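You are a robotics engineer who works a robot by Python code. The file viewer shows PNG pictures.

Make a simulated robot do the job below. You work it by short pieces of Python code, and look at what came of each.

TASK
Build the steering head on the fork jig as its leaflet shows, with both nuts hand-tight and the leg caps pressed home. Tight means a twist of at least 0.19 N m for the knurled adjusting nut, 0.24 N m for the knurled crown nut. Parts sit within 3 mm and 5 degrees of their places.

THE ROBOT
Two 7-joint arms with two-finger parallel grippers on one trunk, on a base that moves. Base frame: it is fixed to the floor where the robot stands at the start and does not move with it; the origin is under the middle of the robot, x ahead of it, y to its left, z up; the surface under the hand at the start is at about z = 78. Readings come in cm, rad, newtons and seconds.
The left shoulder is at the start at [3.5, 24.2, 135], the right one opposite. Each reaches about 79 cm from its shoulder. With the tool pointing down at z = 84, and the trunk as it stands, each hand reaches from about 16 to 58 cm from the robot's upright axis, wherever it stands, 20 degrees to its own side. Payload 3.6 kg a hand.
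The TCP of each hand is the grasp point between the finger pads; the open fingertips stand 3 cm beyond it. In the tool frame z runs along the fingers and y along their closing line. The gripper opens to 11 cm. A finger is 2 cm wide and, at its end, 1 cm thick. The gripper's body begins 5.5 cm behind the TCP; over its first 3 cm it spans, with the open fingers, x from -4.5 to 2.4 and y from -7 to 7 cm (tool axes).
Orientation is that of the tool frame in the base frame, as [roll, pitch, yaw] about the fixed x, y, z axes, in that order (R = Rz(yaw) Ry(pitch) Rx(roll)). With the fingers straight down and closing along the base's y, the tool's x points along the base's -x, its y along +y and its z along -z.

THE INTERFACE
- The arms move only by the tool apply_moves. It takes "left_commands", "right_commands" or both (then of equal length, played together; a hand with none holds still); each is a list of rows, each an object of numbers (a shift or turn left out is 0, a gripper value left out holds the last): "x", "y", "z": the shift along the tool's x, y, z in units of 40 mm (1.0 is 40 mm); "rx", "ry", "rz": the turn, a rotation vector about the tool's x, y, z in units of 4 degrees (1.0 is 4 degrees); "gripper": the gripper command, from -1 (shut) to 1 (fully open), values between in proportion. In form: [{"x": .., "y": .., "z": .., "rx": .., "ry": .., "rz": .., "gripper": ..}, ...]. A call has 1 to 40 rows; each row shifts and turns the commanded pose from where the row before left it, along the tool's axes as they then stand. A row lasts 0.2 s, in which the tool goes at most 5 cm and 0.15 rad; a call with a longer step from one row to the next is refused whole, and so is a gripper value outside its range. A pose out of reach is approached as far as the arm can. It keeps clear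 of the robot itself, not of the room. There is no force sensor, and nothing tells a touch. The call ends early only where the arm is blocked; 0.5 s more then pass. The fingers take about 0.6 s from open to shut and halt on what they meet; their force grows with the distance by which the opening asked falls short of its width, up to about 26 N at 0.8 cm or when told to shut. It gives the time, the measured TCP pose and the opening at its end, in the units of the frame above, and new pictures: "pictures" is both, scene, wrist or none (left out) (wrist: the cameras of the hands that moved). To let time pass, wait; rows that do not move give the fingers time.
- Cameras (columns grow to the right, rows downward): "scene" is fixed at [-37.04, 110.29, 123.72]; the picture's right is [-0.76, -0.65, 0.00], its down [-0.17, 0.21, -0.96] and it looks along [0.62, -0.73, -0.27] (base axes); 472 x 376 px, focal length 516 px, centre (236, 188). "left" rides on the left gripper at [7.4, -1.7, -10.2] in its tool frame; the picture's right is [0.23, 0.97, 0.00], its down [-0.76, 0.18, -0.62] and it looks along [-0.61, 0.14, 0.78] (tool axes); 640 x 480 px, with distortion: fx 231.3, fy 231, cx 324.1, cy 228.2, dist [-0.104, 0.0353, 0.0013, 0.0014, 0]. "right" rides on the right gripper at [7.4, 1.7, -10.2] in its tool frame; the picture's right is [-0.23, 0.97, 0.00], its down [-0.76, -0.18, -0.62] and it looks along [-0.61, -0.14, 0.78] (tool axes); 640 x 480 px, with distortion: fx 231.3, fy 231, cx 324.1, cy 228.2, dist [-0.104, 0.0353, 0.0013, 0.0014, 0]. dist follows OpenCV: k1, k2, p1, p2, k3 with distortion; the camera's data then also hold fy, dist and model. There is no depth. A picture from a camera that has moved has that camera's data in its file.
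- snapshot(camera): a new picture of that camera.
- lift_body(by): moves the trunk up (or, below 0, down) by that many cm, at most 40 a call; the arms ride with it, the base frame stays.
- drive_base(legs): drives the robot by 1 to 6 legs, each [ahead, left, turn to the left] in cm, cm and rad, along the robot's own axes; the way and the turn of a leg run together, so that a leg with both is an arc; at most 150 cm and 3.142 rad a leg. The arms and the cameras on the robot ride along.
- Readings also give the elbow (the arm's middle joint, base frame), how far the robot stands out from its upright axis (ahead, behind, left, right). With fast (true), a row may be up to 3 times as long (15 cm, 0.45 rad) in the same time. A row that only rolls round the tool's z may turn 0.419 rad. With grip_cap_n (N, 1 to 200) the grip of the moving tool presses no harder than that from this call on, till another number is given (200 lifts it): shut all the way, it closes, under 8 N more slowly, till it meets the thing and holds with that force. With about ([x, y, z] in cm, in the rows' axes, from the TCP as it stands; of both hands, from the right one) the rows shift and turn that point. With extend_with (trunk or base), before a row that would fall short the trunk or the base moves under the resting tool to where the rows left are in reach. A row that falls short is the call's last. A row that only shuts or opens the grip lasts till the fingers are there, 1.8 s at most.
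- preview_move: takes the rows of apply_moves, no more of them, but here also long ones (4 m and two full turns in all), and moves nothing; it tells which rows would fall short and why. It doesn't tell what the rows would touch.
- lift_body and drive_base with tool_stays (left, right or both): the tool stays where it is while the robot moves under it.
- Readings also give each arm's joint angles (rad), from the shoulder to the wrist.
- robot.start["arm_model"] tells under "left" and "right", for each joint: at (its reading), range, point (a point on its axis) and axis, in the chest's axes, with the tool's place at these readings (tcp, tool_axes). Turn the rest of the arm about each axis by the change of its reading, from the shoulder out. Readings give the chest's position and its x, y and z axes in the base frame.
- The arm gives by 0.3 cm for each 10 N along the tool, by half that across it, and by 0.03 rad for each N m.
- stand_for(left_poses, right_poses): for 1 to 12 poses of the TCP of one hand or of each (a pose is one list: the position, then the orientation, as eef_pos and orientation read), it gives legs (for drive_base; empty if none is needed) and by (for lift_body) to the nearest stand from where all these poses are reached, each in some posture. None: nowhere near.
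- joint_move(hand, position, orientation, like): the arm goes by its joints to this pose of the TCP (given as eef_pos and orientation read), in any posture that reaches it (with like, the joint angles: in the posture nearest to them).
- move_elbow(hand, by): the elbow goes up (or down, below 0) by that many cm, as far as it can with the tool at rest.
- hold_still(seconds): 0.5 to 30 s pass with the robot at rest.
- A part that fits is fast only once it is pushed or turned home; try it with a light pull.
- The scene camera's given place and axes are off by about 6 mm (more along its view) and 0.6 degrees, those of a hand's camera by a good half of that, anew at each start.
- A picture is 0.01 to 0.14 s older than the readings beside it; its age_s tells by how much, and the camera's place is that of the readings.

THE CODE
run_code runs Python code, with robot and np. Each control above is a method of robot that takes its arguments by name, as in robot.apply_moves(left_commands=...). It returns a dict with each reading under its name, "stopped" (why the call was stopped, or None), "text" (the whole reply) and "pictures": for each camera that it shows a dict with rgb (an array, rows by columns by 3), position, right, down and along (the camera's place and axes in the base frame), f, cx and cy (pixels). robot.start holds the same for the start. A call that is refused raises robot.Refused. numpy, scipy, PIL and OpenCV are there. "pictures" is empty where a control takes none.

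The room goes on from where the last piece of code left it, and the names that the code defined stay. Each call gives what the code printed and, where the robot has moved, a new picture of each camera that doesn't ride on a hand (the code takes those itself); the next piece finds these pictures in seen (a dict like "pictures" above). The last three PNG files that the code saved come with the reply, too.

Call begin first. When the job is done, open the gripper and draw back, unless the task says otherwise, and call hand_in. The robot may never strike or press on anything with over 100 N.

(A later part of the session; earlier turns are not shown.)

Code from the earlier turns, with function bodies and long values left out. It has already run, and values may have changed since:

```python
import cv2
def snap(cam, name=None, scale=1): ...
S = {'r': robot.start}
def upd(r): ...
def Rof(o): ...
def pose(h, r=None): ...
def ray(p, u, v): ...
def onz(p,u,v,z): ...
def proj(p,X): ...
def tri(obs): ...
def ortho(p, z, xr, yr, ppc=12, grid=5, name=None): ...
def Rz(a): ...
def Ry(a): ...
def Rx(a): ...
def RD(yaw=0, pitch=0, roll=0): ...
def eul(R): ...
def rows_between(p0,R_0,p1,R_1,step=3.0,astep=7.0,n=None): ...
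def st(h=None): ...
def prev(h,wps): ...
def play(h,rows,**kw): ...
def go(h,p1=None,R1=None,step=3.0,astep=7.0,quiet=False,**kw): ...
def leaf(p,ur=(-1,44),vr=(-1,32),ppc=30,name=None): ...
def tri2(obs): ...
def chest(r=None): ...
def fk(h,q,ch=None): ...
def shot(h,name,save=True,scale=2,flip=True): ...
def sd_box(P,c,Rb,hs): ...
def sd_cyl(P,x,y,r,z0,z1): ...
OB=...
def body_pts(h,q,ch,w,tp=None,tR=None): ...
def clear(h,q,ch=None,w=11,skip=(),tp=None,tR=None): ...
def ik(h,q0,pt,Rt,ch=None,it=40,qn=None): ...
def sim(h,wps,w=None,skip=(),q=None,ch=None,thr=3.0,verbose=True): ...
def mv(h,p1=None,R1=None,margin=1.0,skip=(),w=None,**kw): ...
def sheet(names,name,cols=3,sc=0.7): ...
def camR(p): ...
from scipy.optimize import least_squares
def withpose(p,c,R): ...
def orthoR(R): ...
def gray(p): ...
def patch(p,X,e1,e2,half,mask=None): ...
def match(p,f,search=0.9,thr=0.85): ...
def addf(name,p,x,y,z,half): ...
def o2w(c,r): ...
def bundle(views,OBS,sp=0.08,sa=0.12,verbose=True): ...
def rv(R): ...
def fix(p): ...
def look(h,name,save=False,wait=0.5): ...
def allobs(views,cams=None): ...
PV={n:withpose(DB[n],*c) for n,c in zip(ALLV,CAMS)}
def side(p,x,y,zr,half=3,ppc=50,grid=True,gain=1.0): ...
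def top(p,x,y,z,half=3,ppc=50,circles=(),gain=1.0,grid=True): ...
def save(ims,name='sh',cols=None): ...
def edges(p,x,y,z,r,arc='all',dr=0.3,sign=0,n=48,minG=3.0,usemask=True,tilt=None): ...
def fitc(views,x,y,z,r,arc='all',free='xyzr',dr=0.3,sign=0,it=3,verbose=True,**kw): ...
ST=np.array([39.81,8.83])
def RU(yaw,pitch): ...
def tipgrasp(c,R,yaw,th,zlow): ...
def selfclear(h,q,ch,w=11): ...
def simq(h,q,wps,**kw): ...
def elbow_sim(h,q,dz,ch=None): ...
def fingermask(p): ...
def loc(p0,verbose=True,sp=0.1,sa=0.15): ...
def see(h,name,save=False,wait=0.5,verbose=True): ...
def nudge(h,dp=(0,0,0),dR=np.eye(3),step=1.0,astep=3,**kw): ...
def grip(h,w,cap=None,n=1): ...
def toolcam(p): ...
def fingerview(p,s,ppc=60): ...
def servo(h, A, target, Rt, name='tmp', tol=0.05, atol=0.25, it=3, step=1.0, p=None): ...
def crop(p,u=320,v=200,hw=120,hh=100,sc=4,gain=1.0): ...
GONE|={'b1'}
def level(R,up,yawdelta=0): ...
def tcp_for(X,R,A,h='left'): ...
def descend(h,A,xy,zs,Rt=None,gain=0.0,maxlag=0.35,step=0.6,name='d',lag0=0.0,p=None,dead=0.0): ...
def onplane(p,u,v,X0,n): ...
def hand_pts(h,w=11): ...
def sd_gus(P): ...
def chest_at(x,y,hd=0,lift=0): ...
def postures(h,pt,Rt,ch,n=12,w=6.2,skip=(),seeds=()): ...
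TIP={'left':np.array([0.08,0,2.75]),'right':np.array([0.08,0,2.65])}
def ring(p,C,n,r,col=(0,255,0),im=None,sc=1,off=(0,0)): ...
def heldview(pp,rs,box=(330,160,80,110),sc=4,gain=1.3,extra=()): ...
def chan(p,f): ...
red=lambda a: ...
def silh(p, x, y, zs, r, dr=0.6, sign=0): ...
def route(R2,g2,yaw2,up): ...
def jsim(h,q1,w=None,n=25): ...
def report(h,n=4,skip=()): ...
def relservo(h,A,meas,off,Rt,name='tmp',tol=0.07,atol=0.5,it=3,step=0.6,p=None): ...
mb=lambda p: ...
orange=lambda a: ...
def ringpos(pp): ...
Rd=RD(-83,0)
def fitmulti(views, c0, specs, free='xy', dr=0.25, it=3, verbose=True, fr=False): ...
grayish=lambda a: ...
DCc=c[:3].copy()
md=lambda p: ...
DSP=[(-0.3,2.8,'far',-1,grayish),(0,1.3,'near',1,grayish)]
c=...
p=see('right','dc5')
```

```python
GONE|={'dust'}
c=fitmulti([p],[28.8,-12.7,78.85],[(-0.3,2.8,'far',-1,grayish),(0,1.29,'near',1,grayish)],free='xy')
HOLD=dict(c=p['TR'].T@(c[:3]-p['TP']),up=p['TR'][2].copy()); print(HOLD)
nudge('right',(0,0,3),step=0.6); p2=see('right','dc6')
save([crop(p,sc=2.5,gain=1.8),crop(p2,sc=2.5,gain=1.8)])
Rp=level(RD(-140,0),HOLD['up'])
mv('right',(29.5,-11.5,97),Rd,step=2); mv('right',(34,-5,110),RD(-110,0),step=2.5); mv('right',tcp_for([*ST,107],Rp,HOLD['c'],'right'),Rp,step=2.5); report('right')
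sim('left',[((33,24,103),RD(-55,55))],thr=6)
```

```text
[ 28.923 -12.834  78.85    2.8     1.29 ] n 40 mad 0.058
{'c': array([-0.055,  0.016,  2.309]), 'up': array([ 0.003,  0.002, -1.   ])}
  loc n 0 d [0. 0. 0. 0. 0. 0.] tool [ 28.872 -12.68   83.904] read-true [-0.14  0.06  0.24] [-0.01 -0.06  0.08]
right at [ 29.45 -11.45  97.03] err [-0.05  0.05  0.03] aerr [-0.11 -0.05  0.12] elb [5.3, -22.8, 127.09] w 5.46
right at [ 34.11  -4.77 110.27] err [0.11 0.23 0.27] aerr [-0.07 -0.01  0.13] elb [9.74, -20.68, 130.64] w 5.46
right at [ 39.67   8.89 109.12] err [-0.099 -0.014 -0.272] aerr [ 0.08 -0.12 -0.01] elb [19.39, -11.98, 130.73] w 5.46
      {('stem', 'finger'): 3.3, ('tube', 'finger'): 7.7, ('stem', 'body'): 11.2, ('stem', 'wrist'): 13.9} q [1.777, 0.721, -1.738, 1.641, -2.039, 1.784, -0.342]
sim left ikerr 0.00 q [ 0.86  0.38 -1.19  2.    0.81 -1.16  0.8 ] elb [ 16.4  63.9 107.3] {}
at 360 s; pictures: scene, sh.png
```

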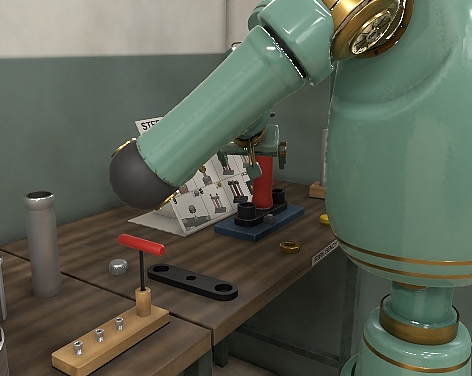

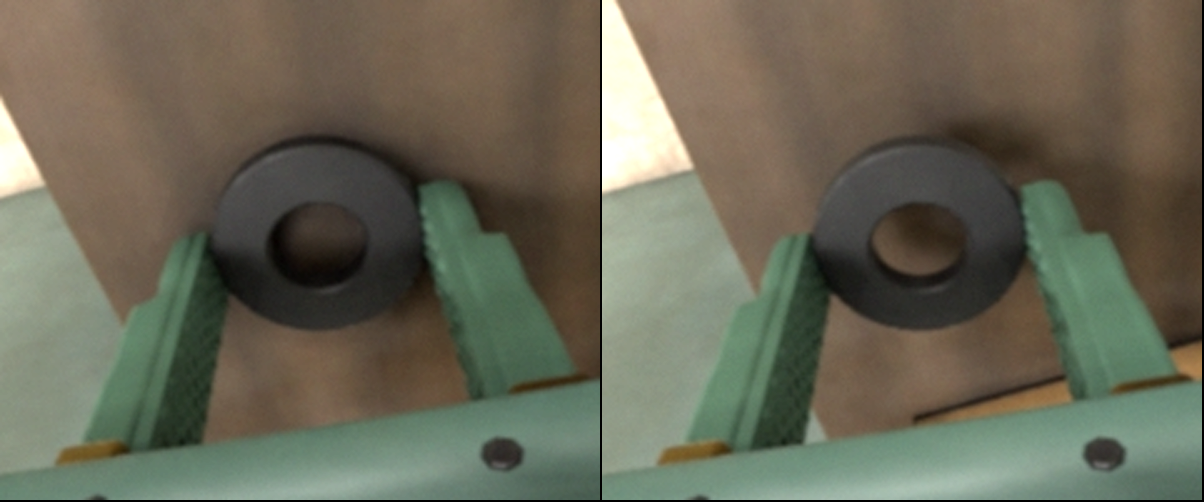

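```python
mv('left',(34,21,103.5),RD(-58,55))
p=servo('right',HOLD['c'],[*ST,105.0],Rp,name='dc7',it=2,tol=0.07,atol=0.4)
pL=see('left','ob6',wait=0); cw=p['TP']+p['TR']@HOLD['c']; print(cw)
o,e=silh(pL,*ST,[101.5,102.3],1.0,dr=0.3); print(o,e,(cw[:2]-ST)@e[:2])
save([side(pL,*ST,(97,107),half=4,ppc=80,gain=1.5),crop(p,sc=3,gain=1.5)])
```

```text
left at [ 33.9   21.1  103.83] err [-0.1   0.1   0.33] aerr [ 0.13 -0.1   0.14] elb [17.89, 61.12, 108.06] w 10.95
  servo 0 n 25 err [ 0.03  0.06 -1.71] ang [-0.02  0.09 -0.02]
  servo 1 n 25 err [-0.06  0.03  0.06] ang [-0.02  0.09 -0.03]
  loc n 69 d [ 0.   -0.02 -0.04 -0.04  0.04  0.04] tool [ 34.028  21.051 103.7  ] read-true [-0.07  0.02 -0.05] [-0.02 -0.01  0.04]
[ 39.874   8.805 104.936]
[[101.5    0.03   0.99]
 [102.3    0.03   0.99]] [-0.842 -0.539  0.   ] -0.04054350612434931
at 362 s; pictures: scene, sh.png
```

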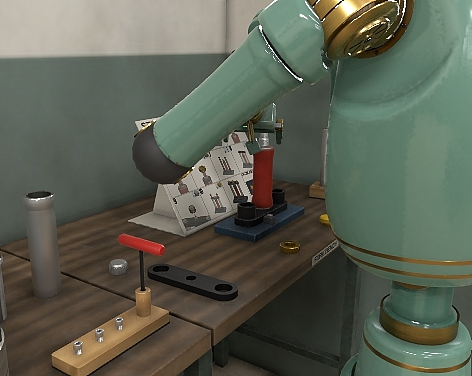

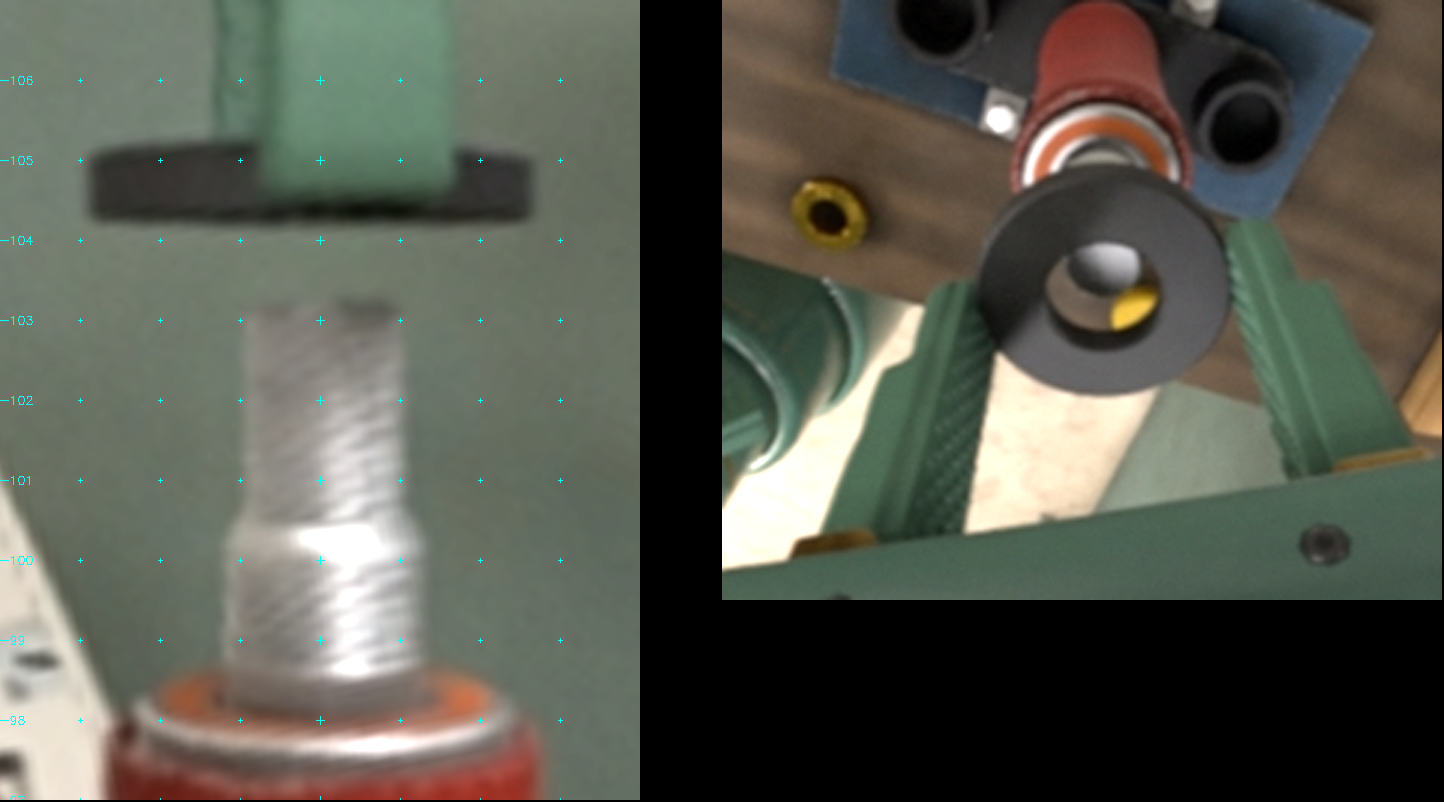

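```python
HOLD['c']=HOLD['c']+[0.10,0,0]
p=servo('right',HOLD['c'],[*ST,101.8],Rp,name='dc8',it=3,tol=0.05,atol=0.5,p=p,step=0.6)
pL=see('left','ob7',wait=0)
p,lag=descend('right',HOLD['c'],ST,[101.2,100.7,100.1,99.5,99.1,98.85,98.65,98.45],Rp,p=p,step=0.3,maxlag=0.2,name='dc9')
pL2=see('left','ob8',wait=0)
save([side(pL,*ST,(96,105),half=4,ppc=70,gain=1.5),side(pL2,*ST,(96,105),half=4,ppc=70,gain=1.5)])
```

```text
servo 0 n 25 err [-0.14 -0.04 -3.14] ang [-0.02  0.09 -0.03]
  servo 1 n 22 err [ 0.02  0.04 -0.01] ang [-0.02  0.06 -0.01]
  loc n 70 d [-0.01 -0.01 -0.04 -0.04  0.05  0.04] tool [ 34.021  21.045 103.703] read-true [-0.06  0.01 -0.05] [-0.02 -0.01  0.04]
  z 101.20 lag 0.02 xy err [ 0.02 -0.07] n 22 w 5.46 [ 0.05  0.03 -0.01]
  z 100.70 lag -0.01 xy err [-0.07 -0.06] n 19 w 5.46 [ 0.03 -0.11  0.01]
  z 100.10 lag 0.10 xy err [-0.04  0.01] n 18 w 5.46 [ 0.02 -0.12  0.02]
  z 99.50 lag -0.00 xy err [ 0.   -0.01] n 18 w 5.46 [ 0.02 -0.1   0.01]
  z 99.10 lag -0.00 xy err [-0.03 -0.02] n 18 w 5.46 [ 0.09 -0.16  0.03]
  z 98.85 lag 0.12 xy err [-0.02 -0.01] n 18 w 5.46 [ 0.04 -0.14  0.  ]
  z 98.65 lag 0.32 xy err [-0.02 -0.03] n 18 w 5.46 [ 0.13 -0.17  0.02]
  -> lagging, stop
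  loc n 70 d [-0.   -0.02 -0.04 -0.04  0.03  0.04] tool [ 33.984  21.069 103.71 ] read-true [-0.06  0.02 -0.05] [ 0.03  0.07 -0.13]
at 373 s; pictures: scene, sh.png
```

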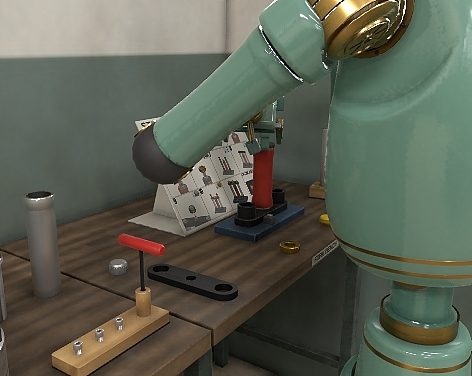

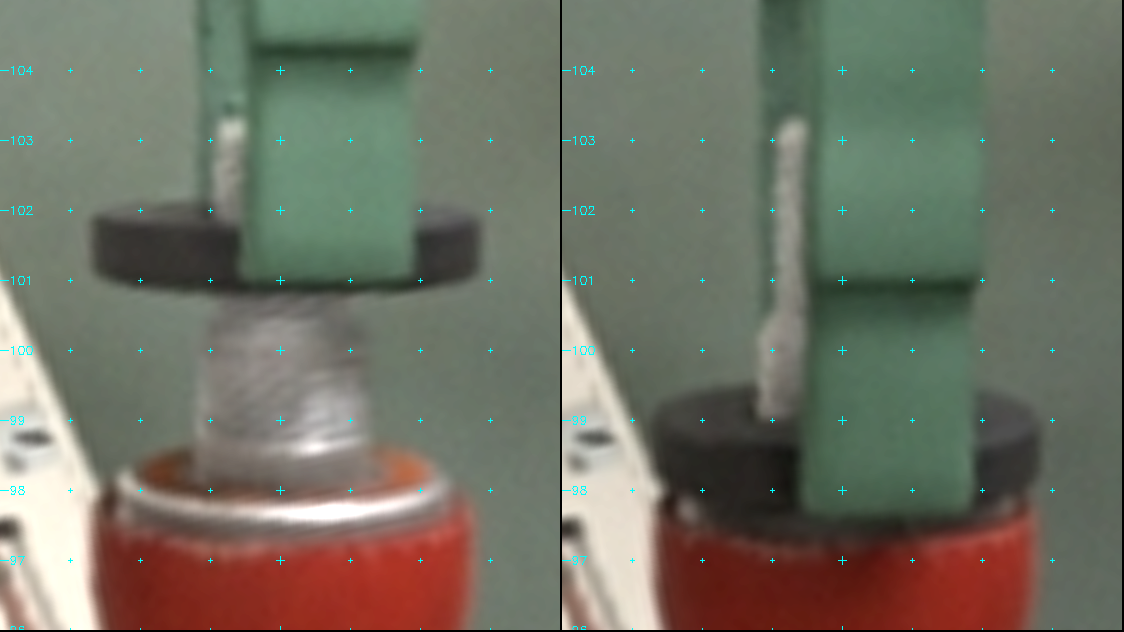

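```python
nudge('right',(0,0,0.28)); grip('right',7,n=2); nudge('right',(0,0,9),step=1.5)
OB['tube']=lambda P:sd_cyl(P,*ST,2.8,82,99.1)
pL=see('left','ob9',wait=0); save([side(pL,*ST,(96,105),half=4,ppc=70,gain=1.5)])
mv('left',(32,40,104),RD(-58,50)); report('left')
NB=np.array([23.93,19.2]); Rn=RD(-83,0); q=None
for v in [((30,12,111),Rn),((*NB,100),Rn),((*NB,81.3),Rn),((*NB,98),Rn),((28,14,111),RD(-30,0)),((*ST,110),RD(-10,0)),((*ST,102),RD(-10,0)),((*ST,102),RD(-130,0)),((*ST,102),RD(-250,0)),((*ST,102),RD(-310,0))]:
    q,e,b=sim('right',[v],q=q,thr=5,w=6); print('     self',selfclear('right',q,chest()).round(1))
```

```text
right width 6.97 at [ 39.5    8.67 101.55]
  loc n 69 d [ 0.01 -0.02 -0.03 -0.04  0.05  0.04] tool [ 34.016  21.046 103.717] read-true [-0.08  0.02 -0.06] [-0.06 -0.03 -0.07]
left at [ 31.95  40.11 104.01] err [-0.05  0.11  0.01] aerr [-0.07  0.07  0.04] elb [10.88, 77.91, 114.42] w 10.95
      {('tkey', 'cam'): 9.8, ('tkey', 'fore'): 14.9, ('tkey', 'wrist'): 16.4, ('tkey', 'body'): 17.2} q [0.895, 0.918, -1.126, 2.22, 1.197, -0.962, 0.482]
sim right ikerr 0.02 q [ 1.89  0.8  -1.79  2.05 -1.98  1.76 -1.01] elb [ 17.6 -14.  132.9] {('stem', 'finger'): 4.3}
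     self 20.8
sim right ikerr 0.00 q [ 1.62  0.59 -1.85  2.17 -2.24  1.6  -0.57] elb [ 21.8  -8.8 126.2] {}
     self 12.3
sim right ikerr 0.00 q [ 1.23  0.48 -2.    1.78 -2.48  1.29 -0.52] elb [ 20.4  -5.5 114.9] {('table', 'finger'): 0.3, ('brass', 'finger'): 0.8, ('jig', 'finger'): 4.3}
     self 12.3
sim right ikerr 0.00 q [ 1.58  0.59 -1.88  2.14 -2.27  1.57 -0.56] elb [ 21.8  -8.5 125. ] {('brass', 'finger'): 1.3, ('table', 'finger'): 2.2, ('jig', 'finger'): 4.6}
     self 12.3
sim right ikerr 0.00 q [ 1.99  0.74 -1.89  2.12 -1.89  1.64 -1.79] elb [ 18.1 -12.7 135.2] {}
     self 14.7
sim right ikerr 0.00 q [ 1.96  0.67 -1.98  1.63 -1.82  1.61 -2.57] elb [ 19.5 -11.  134.6] {('stem', 'finger'): 4.3}
     self 27.1
sim right ikerr 0.00 q [ 1.8   0.66 -2.    1.6  -1.88  1.45 -2.49] elb [ 20.6 -10.6 130.4] {('tube', 'finger'): 0.3, ('stem', 'finger'): 1.8, ('stem', 'body'): 4.2}
     self 27.1
sim right ikerr 0.00 q [ 1.67  0.69 -1.82  1.6  -2.03  1.6  -0.44] elb [ 20.2 -11.4 127.6] {('tube', 'finger'): 0.3, ('stem', 'finger'): 1.8, ('stem', 'body'): 4.2}
     self 29.2
sim right ikerr 0.00 q [ 1.49  0.71 -1.56  1.6  -2.25  1.79  1.56] elb [ 19.6 -11.7 123.9] {('tube', 'finger'): 0.3, ('stem', 'finger'): 1.8, ('stem', 'body'): 4.2}
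     self 29.2
sim right ikerr 0.00 q [ 1.39  0.7  -1.41  1.6  -2.39  1.91  2.53] elb [ 19.3 -11.6 121.6] {('tube', 'finger'): 0.3, ('stem', 'finger'): 1.8, ('stem', 'body'): 4.2}
     self 28.9
at 378 s; pictures: scene, sh.png
```

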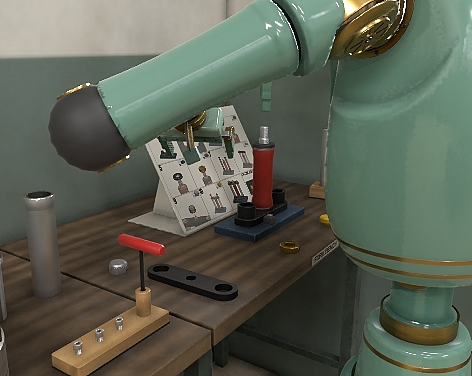

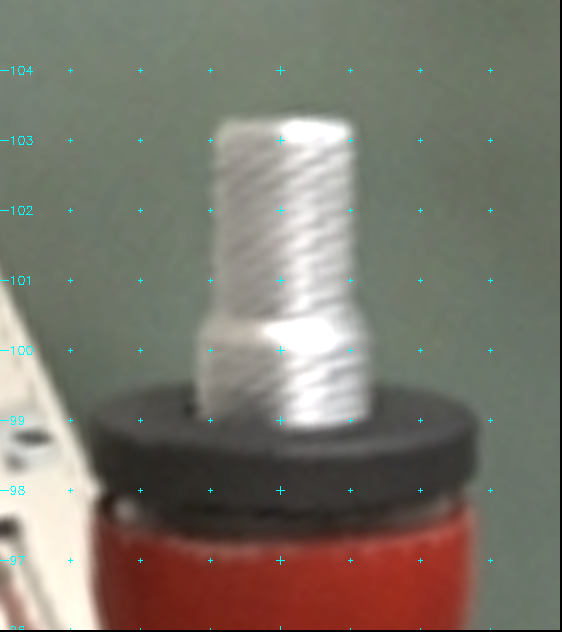

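```python
grip('right',6.2)
for v in [((30,12,111),Rn),((*NB,100),Rn),((*NB,87),Rn)]: mv('right',*v)
p=see('right','n0')
yellow=lambda a:np.clip(a[...,1]-a[...,2],0,255)
NSP=[(0,2.17,'far',-1,yellow),(0,1.27,'near',1,yellow)]
c=fitmulti([p],[*NB,79.4],NSP,free='xy',fr=True); c2=fitmulti([PV[n] for n in ['s1','f1','cl2','cl6','cl9','cl11','cs4','n0']],[*NB,79.4],NSP,free='xyz',fr=True)
save([top(p,*c[:3],half=3,ppc=70,circles=c[3:],gain=1.6)])
```

```text
right width 6.16 at [ 39.57   8.84 110.45]
right at [ 30.12  11.91 111.06] err [ 0.12 -0.09  0.06] aerr [-0.17  0.01  0.06] elb [17.54, -14.01, 132.97] w 6.16
right at [ 23.87  19.36 100.09] err [-0.06  0.16  0.09] aerr [-0.2   0.18 -0.23] elb [21.87, -8.53, 126.09] w 6.16
right at [23.88 19.21 86.5 ] err [-0.05  0.01 -0.5 ] aerr [ 0.   -0.03 -0.11] elb [21.18, -6.94, 117.95] w 6.16
  loc n 4 d [ 0.04  0.15 -0.03  0.11 -0.1  -0.07] tool [24.052 19.293 86.516] read-true [-0.16 -0.16  0.24] [-0.25  0.1   0.05]
[23.941 19.227 79.4    2.232  1.22 ] n 48 mad 0.013
[23.959 19.184 79.392  2.204  1.215] n 351 mad 0.029
at 384 s; pictures: scene, sh.png
```

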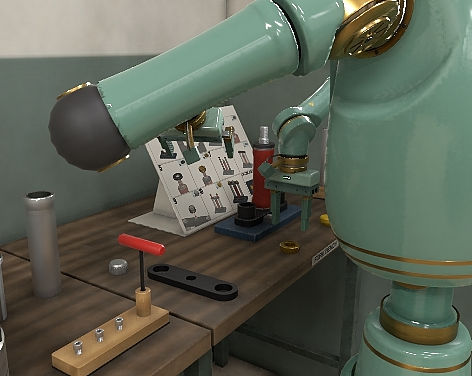

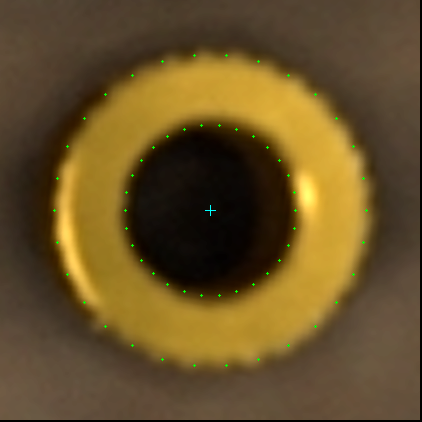

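```python
NSP=[(0,2.21,'far',-1,yellow),(0,1.22,'near',1,yellow)]
mn=lambda p:fitmulti([p],[*NB,79.4],NSP,free='xy',verbose=False)[:3]
A3=np.array([0,0,3.0])
p=relservo('right',A3,mn,[0,0,0.5],Rn,it=2,tol=0.1,atol=0.3,p=p,step=1.0)
p=relservo('right',A3,mn,[0,0,-1.1],Rn,it=3,tol=0.06,atol=0.35,p=p,step=0.5,name='n1')
print(fitmulti([p],[*NB,79.4],NSP,free='xyz',verbose=False),p['TP'],p['tp'])
grip('right',0,n=2); p=see('right','n2'); c=mn(p); HOLD=dict(c=p['TR'].T@(c-p['TP']),up=p['TR'][2].copy()); print(HOLD)
GONE|={'brass'}; del OB['brass']
nudge('right',(0,0,3),step=0.6); p2=see('right','n3')
save([crop(p,sc=2.5,gain=1.4),crop(p2,sc=2.5,gain=1.4)])
```

```text
servo 0 n 4 tgt [23.94 19.21 79.9 ] err [-0.13 -0.1  -3.62] ang [-0.26  0.25  0.16]
  servo 1 n 1 tgt [23.93 19.25 79.9 ] err [-0.02  0.04 -0.1 ] ang [-0.24  0.16  0.15]
  servo 2 n 1 tgt [23.94 19.25 79.9 ] err [0.04 0.06 0.01] ang [-0.19  0.14  0.12]
  servo 0 n 1 tgt [23.94 19.25 78.3 ] err [ 0.04  0.06 -1.59] ang [-0.19  0.14  0.12]
  servo 1 n 0 tgt [23.92 19.02 78.3 ] err [-0.   -0.03 -0.06] ang [-0.1   0.22  0.12]
  servo 2 n 0 tgt [23.93 19.05 78.3 ] err [ 0.04 -0.02 -0.13] ang [-0.07  0.1   0.06]
  servo 3 n 0 tgt [23.94 19.04 78.3 ] err [0.01 0.04 0.13] ang [-0.14  0.09  0.14]
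[23.95  19.114 79.505  2.21   1.22 ] [23.929 18.997 81.171] [23.94 19.05 81.4 ]
right width 4.32 at [23.99 19.01 81.41]
  loc n 0 d [0. 0. 0. 0. 0. 0.] tool [24.07  18.876 81.198] read-true [-0.07  0.13  0.21] [-0.01 -0.06  0.01]
{'c': array([0.004, 0.045, 1.798]), 'up': array([ 0.   ,  0.001, -1.   ])}
  loc n 0 d [0. 0. 0. 0. 0. 0.] tool [23.832 18.944 84.243] read-true [0.1  0.18 0.11] [-0.05 -0.11  0.01]
at 394 s; pictures: scene, sh.png
```

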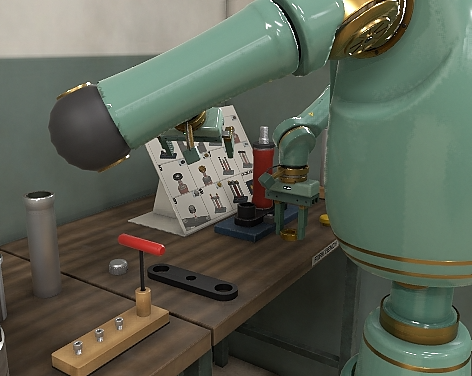

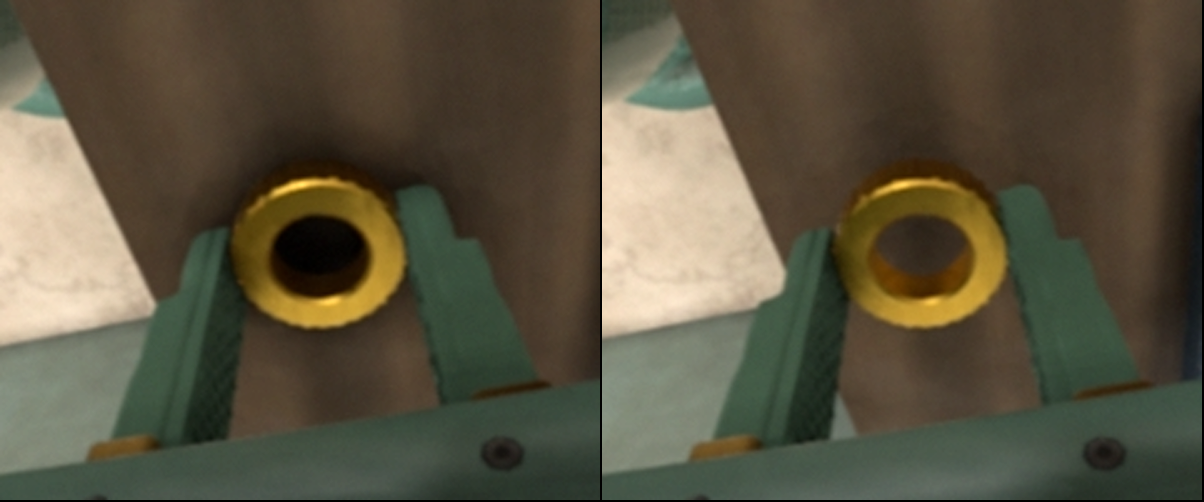

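```python
Rp=level(RD(-140,0),HOLD['up'])
mv('right',(24.5,17,100),Rn,step=2.5); mv('right',(30,12,111),RD(-110,0),step=2.5); mv('right',tcp_for([*ST,107.5],Rp,HOLD['c'],'right'),Rp,step=2.5)
mv('left',(34,21,103),RD(-58,55))
p=servo('right',HOLD['c'],[*ST,105.3],Rp,name='n4',it=2,tol=0.07,atol=0.4)
pL=see('left','ob10',wait=0); cw=p['TP']+p['TR']@HOLD['c']; print(cw)
o,e=silh(pL,*ST,[101.5,102.3],1.0,dr=0.3); print(o,e,(cw[:2]-ST)@e[:2]); print(silh(pL,*ST,[104.4,104.7],2.2,dr=0.4)[0], p['TR'][:,0]@e)
save([side(pL,*ST,(97,107),half=4,ppc=80,gain=1.5),crop(p,sc=3,gain=1.3)])
```

```text
right at [24.47 16.9  99.96] err [-0.03 -0.1  -0.04] aerr [ 0.13 -0.08  0.4 ] elb [20.49, -10.59, 126.54] w 4.32
right at [ 29.83  11.97 110.91] err [-0.17 -0.03 -0.09] aerr [ 0.1   0.12 -0.1 ] elb [17.59, -14.04, 132.07] w 4.32
right at [ 39.91   9.02 109.59] err [0.198 0.131 0.208] aerr [ 0.16  0.01 -0.24] elb [19.69, -11.49, 130.32] w 4.32
left at [ 34.01  21.17 103.05] err [0.01 0.17 0.05] aerr [ 0.1   0.04 -0.1 ] elb [17.79, 61.61, 107.62] w 10.95
  servo 0 n 25 err [-0.15 -0.09 -2.33] ang [-0.14  0.11  0.19]
  servo 1 n 23 err [-0.1   0.08  0.05] ang [-0.09  0.03  0.25]
  servo 2 n 22 err [-0.03 -0.07  0.03] ang [ 0.22 -0.4  -0.27]
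  loc n 67 d [-0.13 -0.1  -0.09  0.06  0.1  -0.04] tool [ 34.144  21.077 102.961] read-true [-0.16 -0.05  0.01] [ 0.02 -0.04  0.04]
[ 39.842   8.903 105.271]
[[101.5    0.03   0.99]
 [102.3    0.03   0.99]] [-0.846 -0.533  0.   ] -0.06590261603847838
[[104.4    0.12   2.2 ]
 [104.7    0.12   2.2 ]] -0.9901081534396042
at 403 s; pictures: scene, sh.png
```

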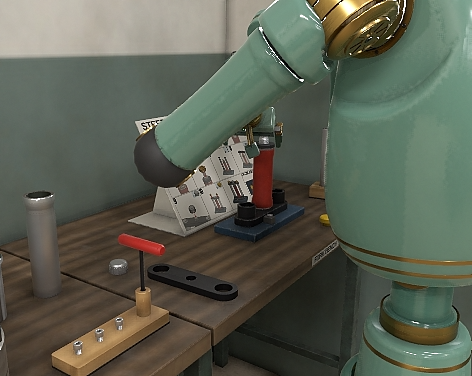

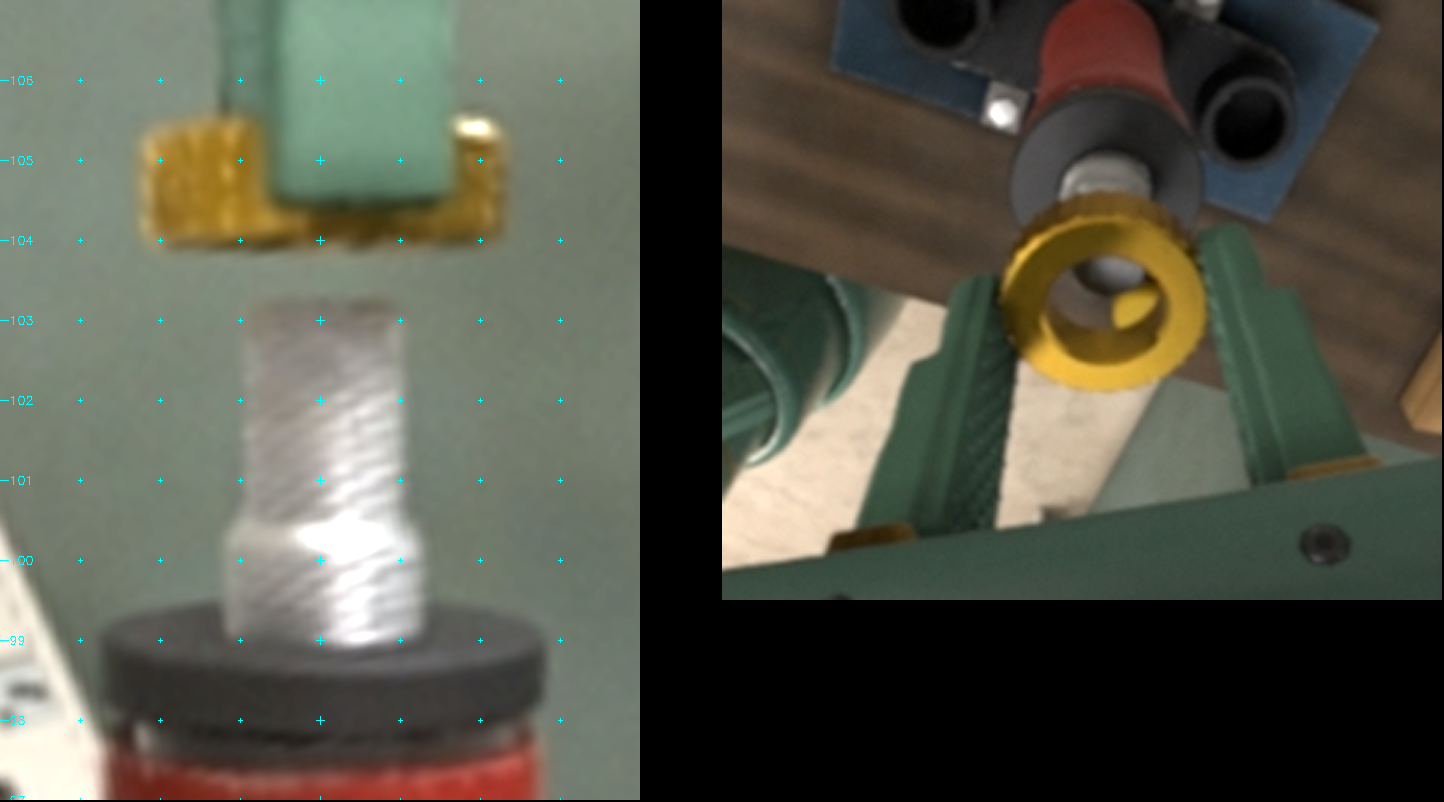

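```python
HOLD['c']=np.array([-0.08,0.035,1.8])
Rp=level(RD(-5,0),HOLD['up']); mv('right',tcp_for([*ST,105.5],Rp,HOLD['c'],'right'),Rp,astep=8,margin=0.5)
p=servo('right',HOLD['c'],[*ST,105.2],Rp,name='n5',it=2,tol=0.07,atol=0.4)
p=servo('right',HOLD['c'],[*ST,102.4],Rp,name='n5',it=3,tol=0.05,atol=0.4,p=p,step=0.6)
pL=see('left','ob11',wait=0)
p,lag=descend('right',HOLD['c'],ST,[101.9,101.6,101.35,101.1,100.85,100.6,100.35,100.1],Rp,p=p,step=0.3,maxlag=0.2,name='n6')
pL2=see('left','ob12',wait=0)
save([side(pL,*ST,(96,105),half=4,ppc=70,gain=1.5),side(pL2,*ST,(96,105),half=4,ppc=70,gain=1.5)]); print(S['r']['right_joint angles'])
```

```text
right at [ 39.62   9.04 107.39] err [-0.043  0.213  0.006] aerr [-0.13 -0.7  -0.08] elb [19.57, -11.52, 132.66] w 4.32
  servo 0 n 17 err [ 0.01 -0.12 -0.24] ang [0.21 0.69 0.31]
  servo 1 n 18 err [-0.04  0.06 -0.02] ang [ 0.11 -0.03 -0.19]
  servo 0 n 18 err [-0.04  0.06 -2.82] ang [ 0.11 -0.03 -0.19]
  servo 1 n 16 err [ 0.03 -0.04 -0.11] ang [-0.28 -0.48 -0.2 ]
  servo 2 n 17 err [ 0.   -0.    0.04] ang [ 0.12 -0.16  0.31]
  loc n 68 d [-0.13 -0.1  -0.09  0.05  0.09 -0.05] tool [ 34.142  21.074 102.961] read-true [-0.15 -0.04  0.01] [ 0.02 -0.04  0.04]
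  z 101.90 lag -0.05 xy err [ 0.01 -0.05] n 17 w 4.32 [-0.12  0.2  -0.3 ]
  z 101.60 lag -0.09 xy err [0.01 0.  ] n 15 w 4.32 [-0.09  0.07 -0.33]
  z 101.35 lag -0.05 xy err [-0.01 -0.02] n 17 w 4.32 [ 0.11 -0.37 -0.31]
  z 101.10 lag -0.02 xy err [ 0.03 -0.04] n 14 w 4.32 [ 0.1  -0.13 -0.18]
  z 100.85 lag 0.17 xy err [0.04 0.02] n 13 w 4.28 [ 0.03 -0.27 -0.25]
  z 100.60 lag 0.41 xy err [0.03 0.02] n 13 w 4.28 [ 0.03 -0.32 -0.23]
  -> lagging, stop
  loc n 68 d [-0.13 -0.1  -0.1   0.06  0.09 -0.04] tool [ 34.097  21.128 102.97 ] read-true [-0.06  0.11 -0.19] [ 0.05 -0.02  0.03]
[1.787, 0.682, -1.957, 1.625, -1.916, 1.503, -2.581]
at 418 s; pictures: scene, sh.png
```

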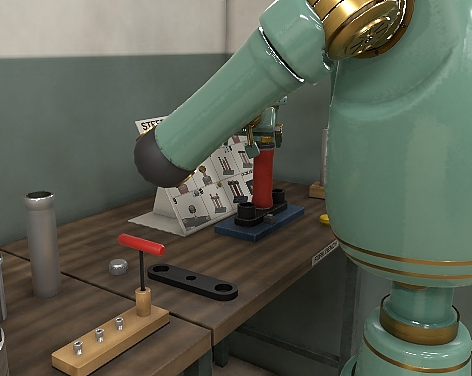

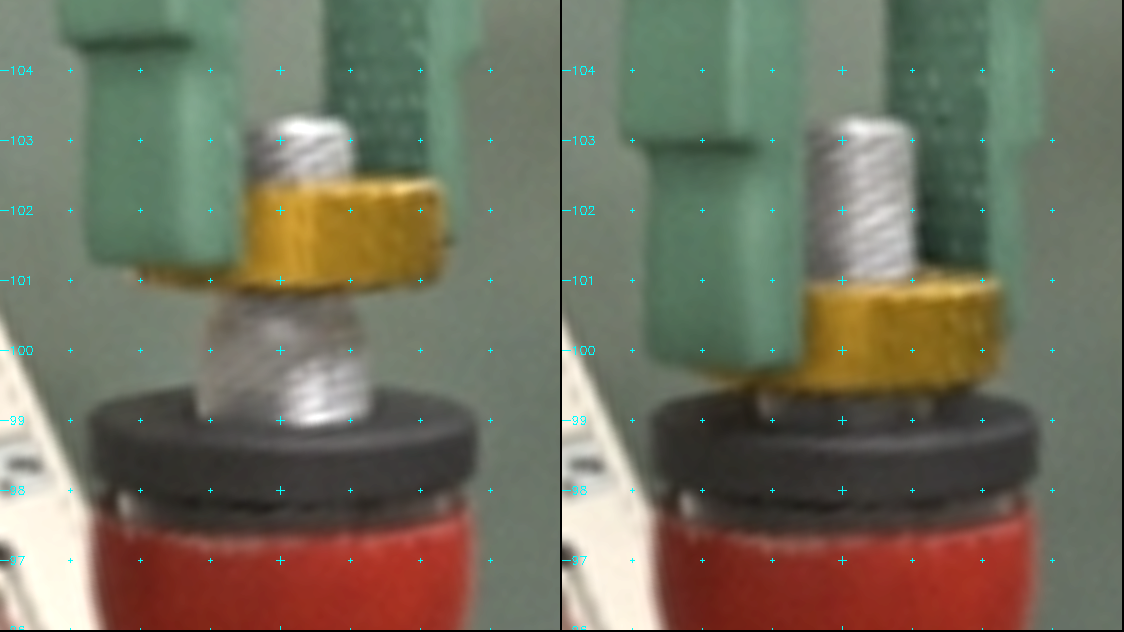

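```python
def yawof(p): x=p['TR'][:,0]; return np.degrees(np.arctan2(-x[1],-x[0]))
def wrap(a): return (a+180)%360-180
TW={}
def twist0(h,p,lag=0.0):
    TW.update(yaw=yawof(p),z=(p['TP']+p['TR']@HOLD['c'])[2]-lag,tot=TW.get('tot',0))
def twist(h,deg,dz=0.0,rate=8.0,name='tw'):
    n=int(np.ceil(abs(deg)/rate)); rows=[dict(rz=deg/n/4,z=-dz/n/4) for i in range(n)]
    r=upd(robot.apply_moves(**{h+'_commands':rows},about=[float(HOLD['c'][0]),0.0,0.0])); TW['yaw']-=deg; TW['z']+=dz; TW['tot']+=deg
    p=see(h,name,verbose=False); cur=p['TP']+p['TR']@HOLD['c']; yl=wrap(yawof(p)-TW['yaw']); u=p['TR']@HOLD['up']
    print('  tot %4.0f z %.2f zlag %.2f yawlag %.2f'%(TW['tot'],cur[2],cur[2]-TW['z'],yl),'xy',(cur[:2]-ST).round(2),'tilt',np.degrees(u[:2]).round(2),'n',p['nf'],'w',p['w'],'q7',p['q'][6])
    return p,cur[2]-TW['z'],yl,r
TW['tot']=0; twist0('right',p,lag); nudge('right',(0,0,0.15)); TW['z']+=0.15
for i in range(6):
    p,zl,yl,r=twist('right',50,dz=-0.03)
    if r['stopped'] or yl>1.0: break
pL2=see('left','ob13',wait=0)
save([side(pL2,*ST,(96,105),half=4,ppc=70,gain=1.5),crop(p,sc=3,gain=1.3)])
```

```text
tot   50 z 100.99 zlag 0.27 yawlag 0.31 xy [-0.02 -0.03] tilt [-0.37  0.13] n 29 w 4.28 q7 -1.731
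  tot  100 z 100.96 zlag 0.27 yawlag 0.09 xy [-0.  0.] tilt [-0.06  0.35] n 38 w 4.28 q7 -0.887
  tot  150 z 100.97 zlag 0.31 yawlag 0.10 xy [-0.01 -0.07] tilt [-0.31 -0.02] n 13 w 4.28 q7 -0.044
  tot  200 z 100.99 zlag 0.36 yawlag 0.19 xy [-0.04 -0.04] tilt [-0.13  0.28] n 28 w 4.28 q7 0.778
  tot  250 z 100.96 zlag 0.36 yawlag 0.18 xy [-0.05 -0.03] tilt [-0.06 -0.06] n 47 w 4.28 q7 1.611
  tot  300 z 100.94 zlag 0.37 yawlag 0.34 xy [-0.08 -0.02] tilt [-0.23 -0.13] n 42 w 4.28 q7 2.416
  loc n 67 d [-0.13 -0.1  -0.1   0.05  0.09 -0.04] tool [ 34.146  21.113 102.958] read-true [-0.06  0.12 -0.19] [ 0.05 -0.04  0.04]
at 432 s; pictures: scene, sh.png
```

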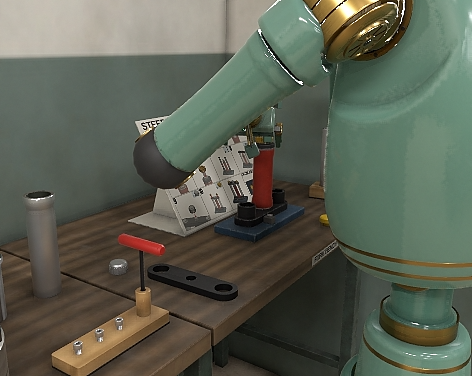

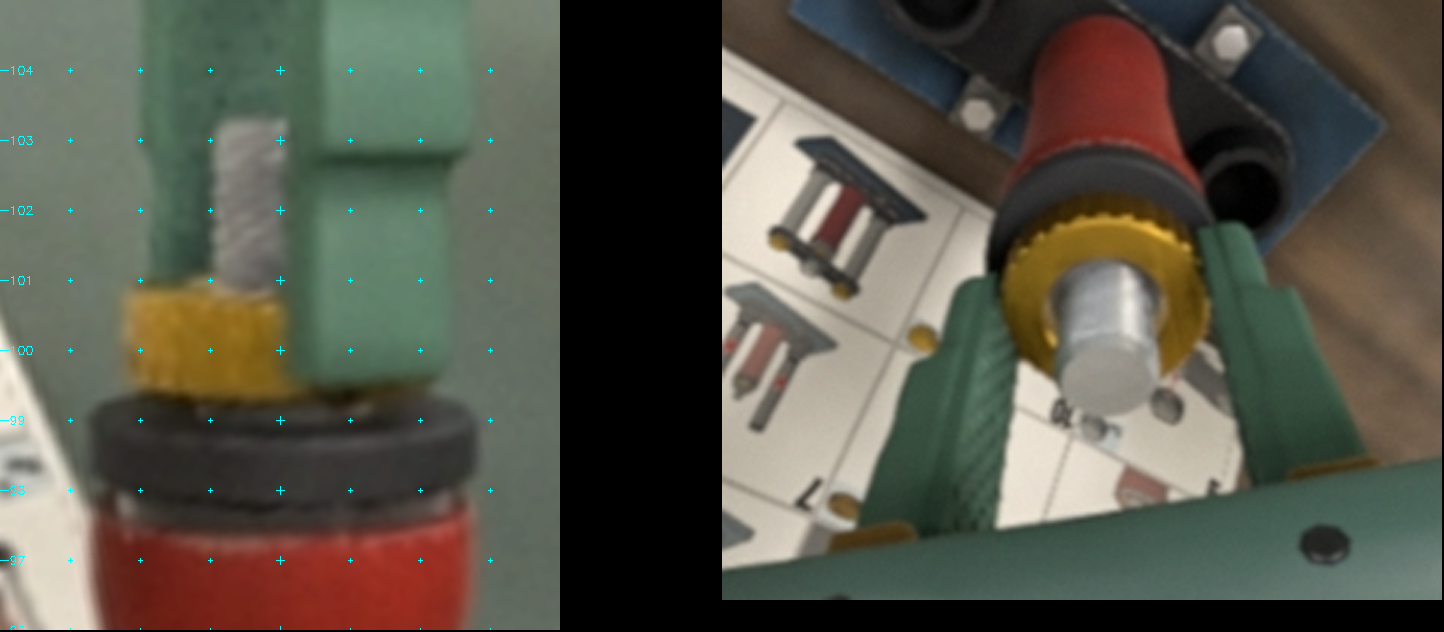

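```python
def regrip(h,zl,yaw0,zc,wopen,back):
    nudge(h,(0,0,max(zl,0))); grip(h,wopen,n=2)
    n=int(np.ceil(back/12)); r=upd(robot.apply_moves(**{h+'_commands':[dict(rz=-back/n/4)]*n}))
    if r['stopped']: raise RuntimeError
    Rq=level(RD(yaw0,0),HOLD['up'])
    p=servo(h,HOLD['c'],[*ST,zc],Rq,name='rg',it=3,tol=0.05,atol=0.35,step=0.3)
    grip(h,0,n=2); p=see(h,'rg',verbose=False); twist0(h,p); return p
HOLD['c']=np.array([0.0,0.035,1.8]); HOLD['up']=np.array([0,0,-1.])
p=regrip('right',zl,0,100.95,5.5,305)
pL1=see('left','ob14',wait=0)
for i in range(6):
    p,zl,yl,r=twist('right',53,dz=-0.03)
    if r['stopped'] or yl>1.0: break
pL2=see('left','ob15',wait=0)
save([side(pL1,*ST,(96,105),half=4,ppc=70,gain=1.5),side(pL2,*ST,(96,105),half=4,ppc=70,gain=1.5)])
```

```text
right width 5.48 at [ 39.81   8.67 103.  ]
  servo 0 n 9 err [ 0.15  0.18 -0.11] ang [-0.02  0.1   0.26]
  servo 1 n 9 err [-0.07 -0.14 -0.06] ang [ 0.04  0.03 -0.19]
  servo 2 n 9 err [-0.03  0.04  0.03] ang [ 0.02 -0.07 -0.21]
right width 4.33 at [ 39.65   8.75 102.8 ]
  loc n 68 d [-0.13 -0.1  -0.09  0.05  0.09 -0.04] tool [ 34.153  21.108 102.96 ] read-true [-0.07  0.03  0.05] [ 0.04 -0.05  0.04]
  tot  353 z 100.86 zlag 0.01 yawlag 0.25 xy [ 0.   -0.03] tilt [-0.05 -0.18] n 29 w 4.33 q7 -1.772
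  tot  406 z 100.83 zlag 0.00 yawlag -0.02 xy [ 0.   -0.01] tilt [-0.04  0.2 ] n 38 w 4.33 q7 -0.864
  tot  459 z 100.84 zlag 0.04 yawlag 0.28 xy [-0.02 -0.06] tilt [0.22 0.05] n 8 w 4.33 q7 0.017
  tot  512 z 100.87 zlag 0.10 yawlag 0.01 xy [-0.04 -0.04] tilt [ 0.08 -0.04] n 31 w 4.33 q7 0.908
  tot  565 z 100.86 zlag 0.12 yawlag 0.18 xy [-0.05 -0.03] tilt [ 0.1  -0.14] n 42 w 4.33 q7 1.772
  tot  618 z 100.82 zlag 0.11 yawlag 0.32 xy [-0.07  0.  ] tilt [-0.12 -0.15] n 33 w 4.33 q7 2.618
  loc n 68 d [-0.12 -0.1  -0.1   0.05  0.09 -0.04] tool [ 34.14  21.12 102.96] read-true [-0.07  0.03  0.05] [ 0.06 -0.03  0.04]
at 457 s; pictures: scene, sh.png
```

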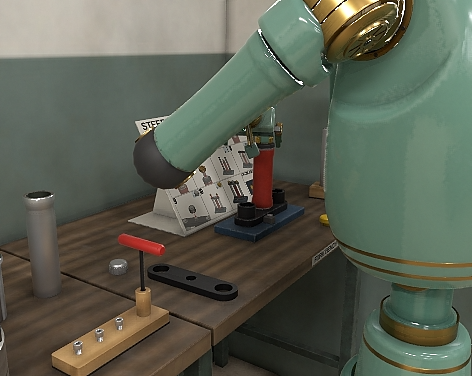

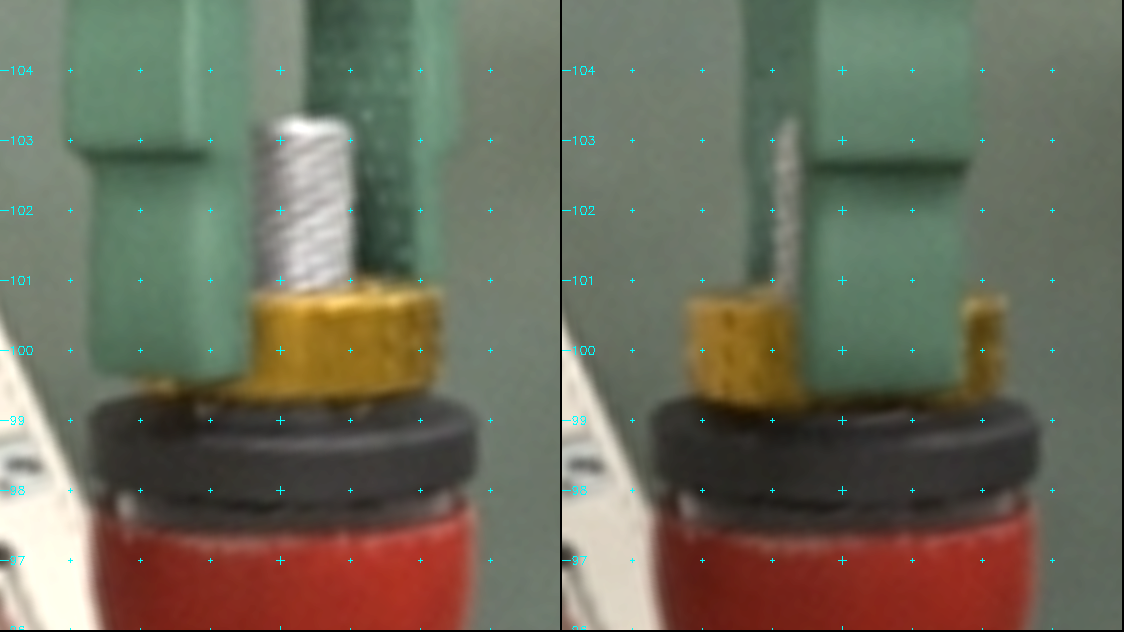

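```python
def knurl(p,C,r,dz=-0.15,a0=-60,a1=60,N=None):
    # brightness along the rim on the camera's side, in the tool frame
    q=toolcam(p); A=np.radians(np.arange(a0,a1,0.5)); prof=0
    for d in (dz-0.08,dz,dz+0.08):
        X=np.stack([C[0]+r*np.cos(A),C[1]+r*np.sin(A),np.full_like(A,C[2]-d)],-1); uv=proj(q,X).astype(np.float32)
        prof=prof+cv2.remap(gray(p),uv[None,:,0],uv[None,:,1],cv2.INTER_CUBIC)[0]
    from scipy.ndimage import gaussian_filter1d
    prof=(prof-gaussian_filter1d(prof,14))*np.hanning(len(A))
    Ns=np.arange(20,70) if N is None else np.array([N]); F=np.array([(prof*np.exp(-1j*n*A)).sum() for n in Ns]); j=np.argmax(np.abs(F))
    return int(Ns[j]),round(float(-np.degrees(np.angle(F[j]))/Ns[j]),2),round(float(np.abs(F[j])),2)
print([knurl(PV[n],HOLD['c'],2.2) for n in ['n3','n4','n6','tw']])
p=regrip('right',zl,0,100.9,5.5,318)
for i in range(6):
    print('     knurl',knurl(p,HOLD['c'],2.2))
    p,zl,yl,r=twist('right',53,dz=-0.02)
    if r['stopped'] or yl>0.8: break
print('     knurl',knurl(p,HOLD['c'],2.2))
pL2=see('left','ob16',wait=0)
save([side(pL2,*ST,(96,105),half=4,ppc=70,gain=1.5),crop(p,sc=3,gain=1.3)])
```

```text
[(29, -3.09, 12.91), (28, -2.44, 8.42), (29, -1.51, 21.21), (30, 4.45, 28.94)]
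right width 5.51 at [ 39.7    8.64 102.98]
  servo 0 n 9 err [-0.03  0.08 -0.09] ang [-0.17  0.09  0.13]
  servo 1 n 9 err [-0.02 -0.08 -0.03] ang [-0.12 -0.04 -0.33]
  servo 2 n 9 err [ 0.01  0.05 -0.04] ang [ 0.34 -0.02  0.07]
  servo 3 n 9 err [-0.   -0.    0.02] ang [ 0.28 -0.08  0.03]
right width 4.32 at [ 39.75   8.92 102.82]
     knurl (31, -1.91, 6.46)
  tot  671 z 100.87 zlag -0.00 yawlag 0.01 xy [ 0.01 -0.04] tilt [-0.06  0.19] n 30 w 4.32 q7 -1.766
     knurl (31, -2.05, 4.4)
  tot  724 z 100.84 zlag -0.02 yawlag -0.01 xy [-0.   -0.03] tilt [0.13 0.21] n 38 w 4.32 q7 -0.871
     knurl (31, -2.42, 6.94)
  tot  777 z 100.83 zlag -0.00 yawlag -0.31 xy [-0.05 -0.07] tilt [ 0.18 -0.06] n 8 w 4.32 q7 0.026
     knurl (30, -2.24, 8.72)
  tot  830 z 100.88 zlag 0.06 yawlag -0.15 xy [-0.04 -0.04] tilt [ 0.25 -0.12] n 31 w 4.32 q7 0.906
     knurl (31, -1.44, 12.69)
  tot  883 z 100.87 zlag 0.07 yawlag 0.09 xy [-0.05 -0.02] tilt [ 0.12 -0.12] n 42 w 4.32 q7 1.772
     knurl (31, -1.22, 11.26)
  tot  936 z 100.83 zlag 0.06 yawlag 0.11 xy [-0.05  0.02] tilt [-0.08 -0.21] n 33 w 4.32 q7 2.618
     knurl (31, -1.2, 12.56)
  loc n 68 d [-0.12 -0.11 -0.1   0.05  0.09 -0.04] tool [ 34.152  21.101 102.954] read-true [-0.07  0.03  0.05] [ 0.05 -0.04  0.04]
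at 482 s; pictures: scene, sh.png
```

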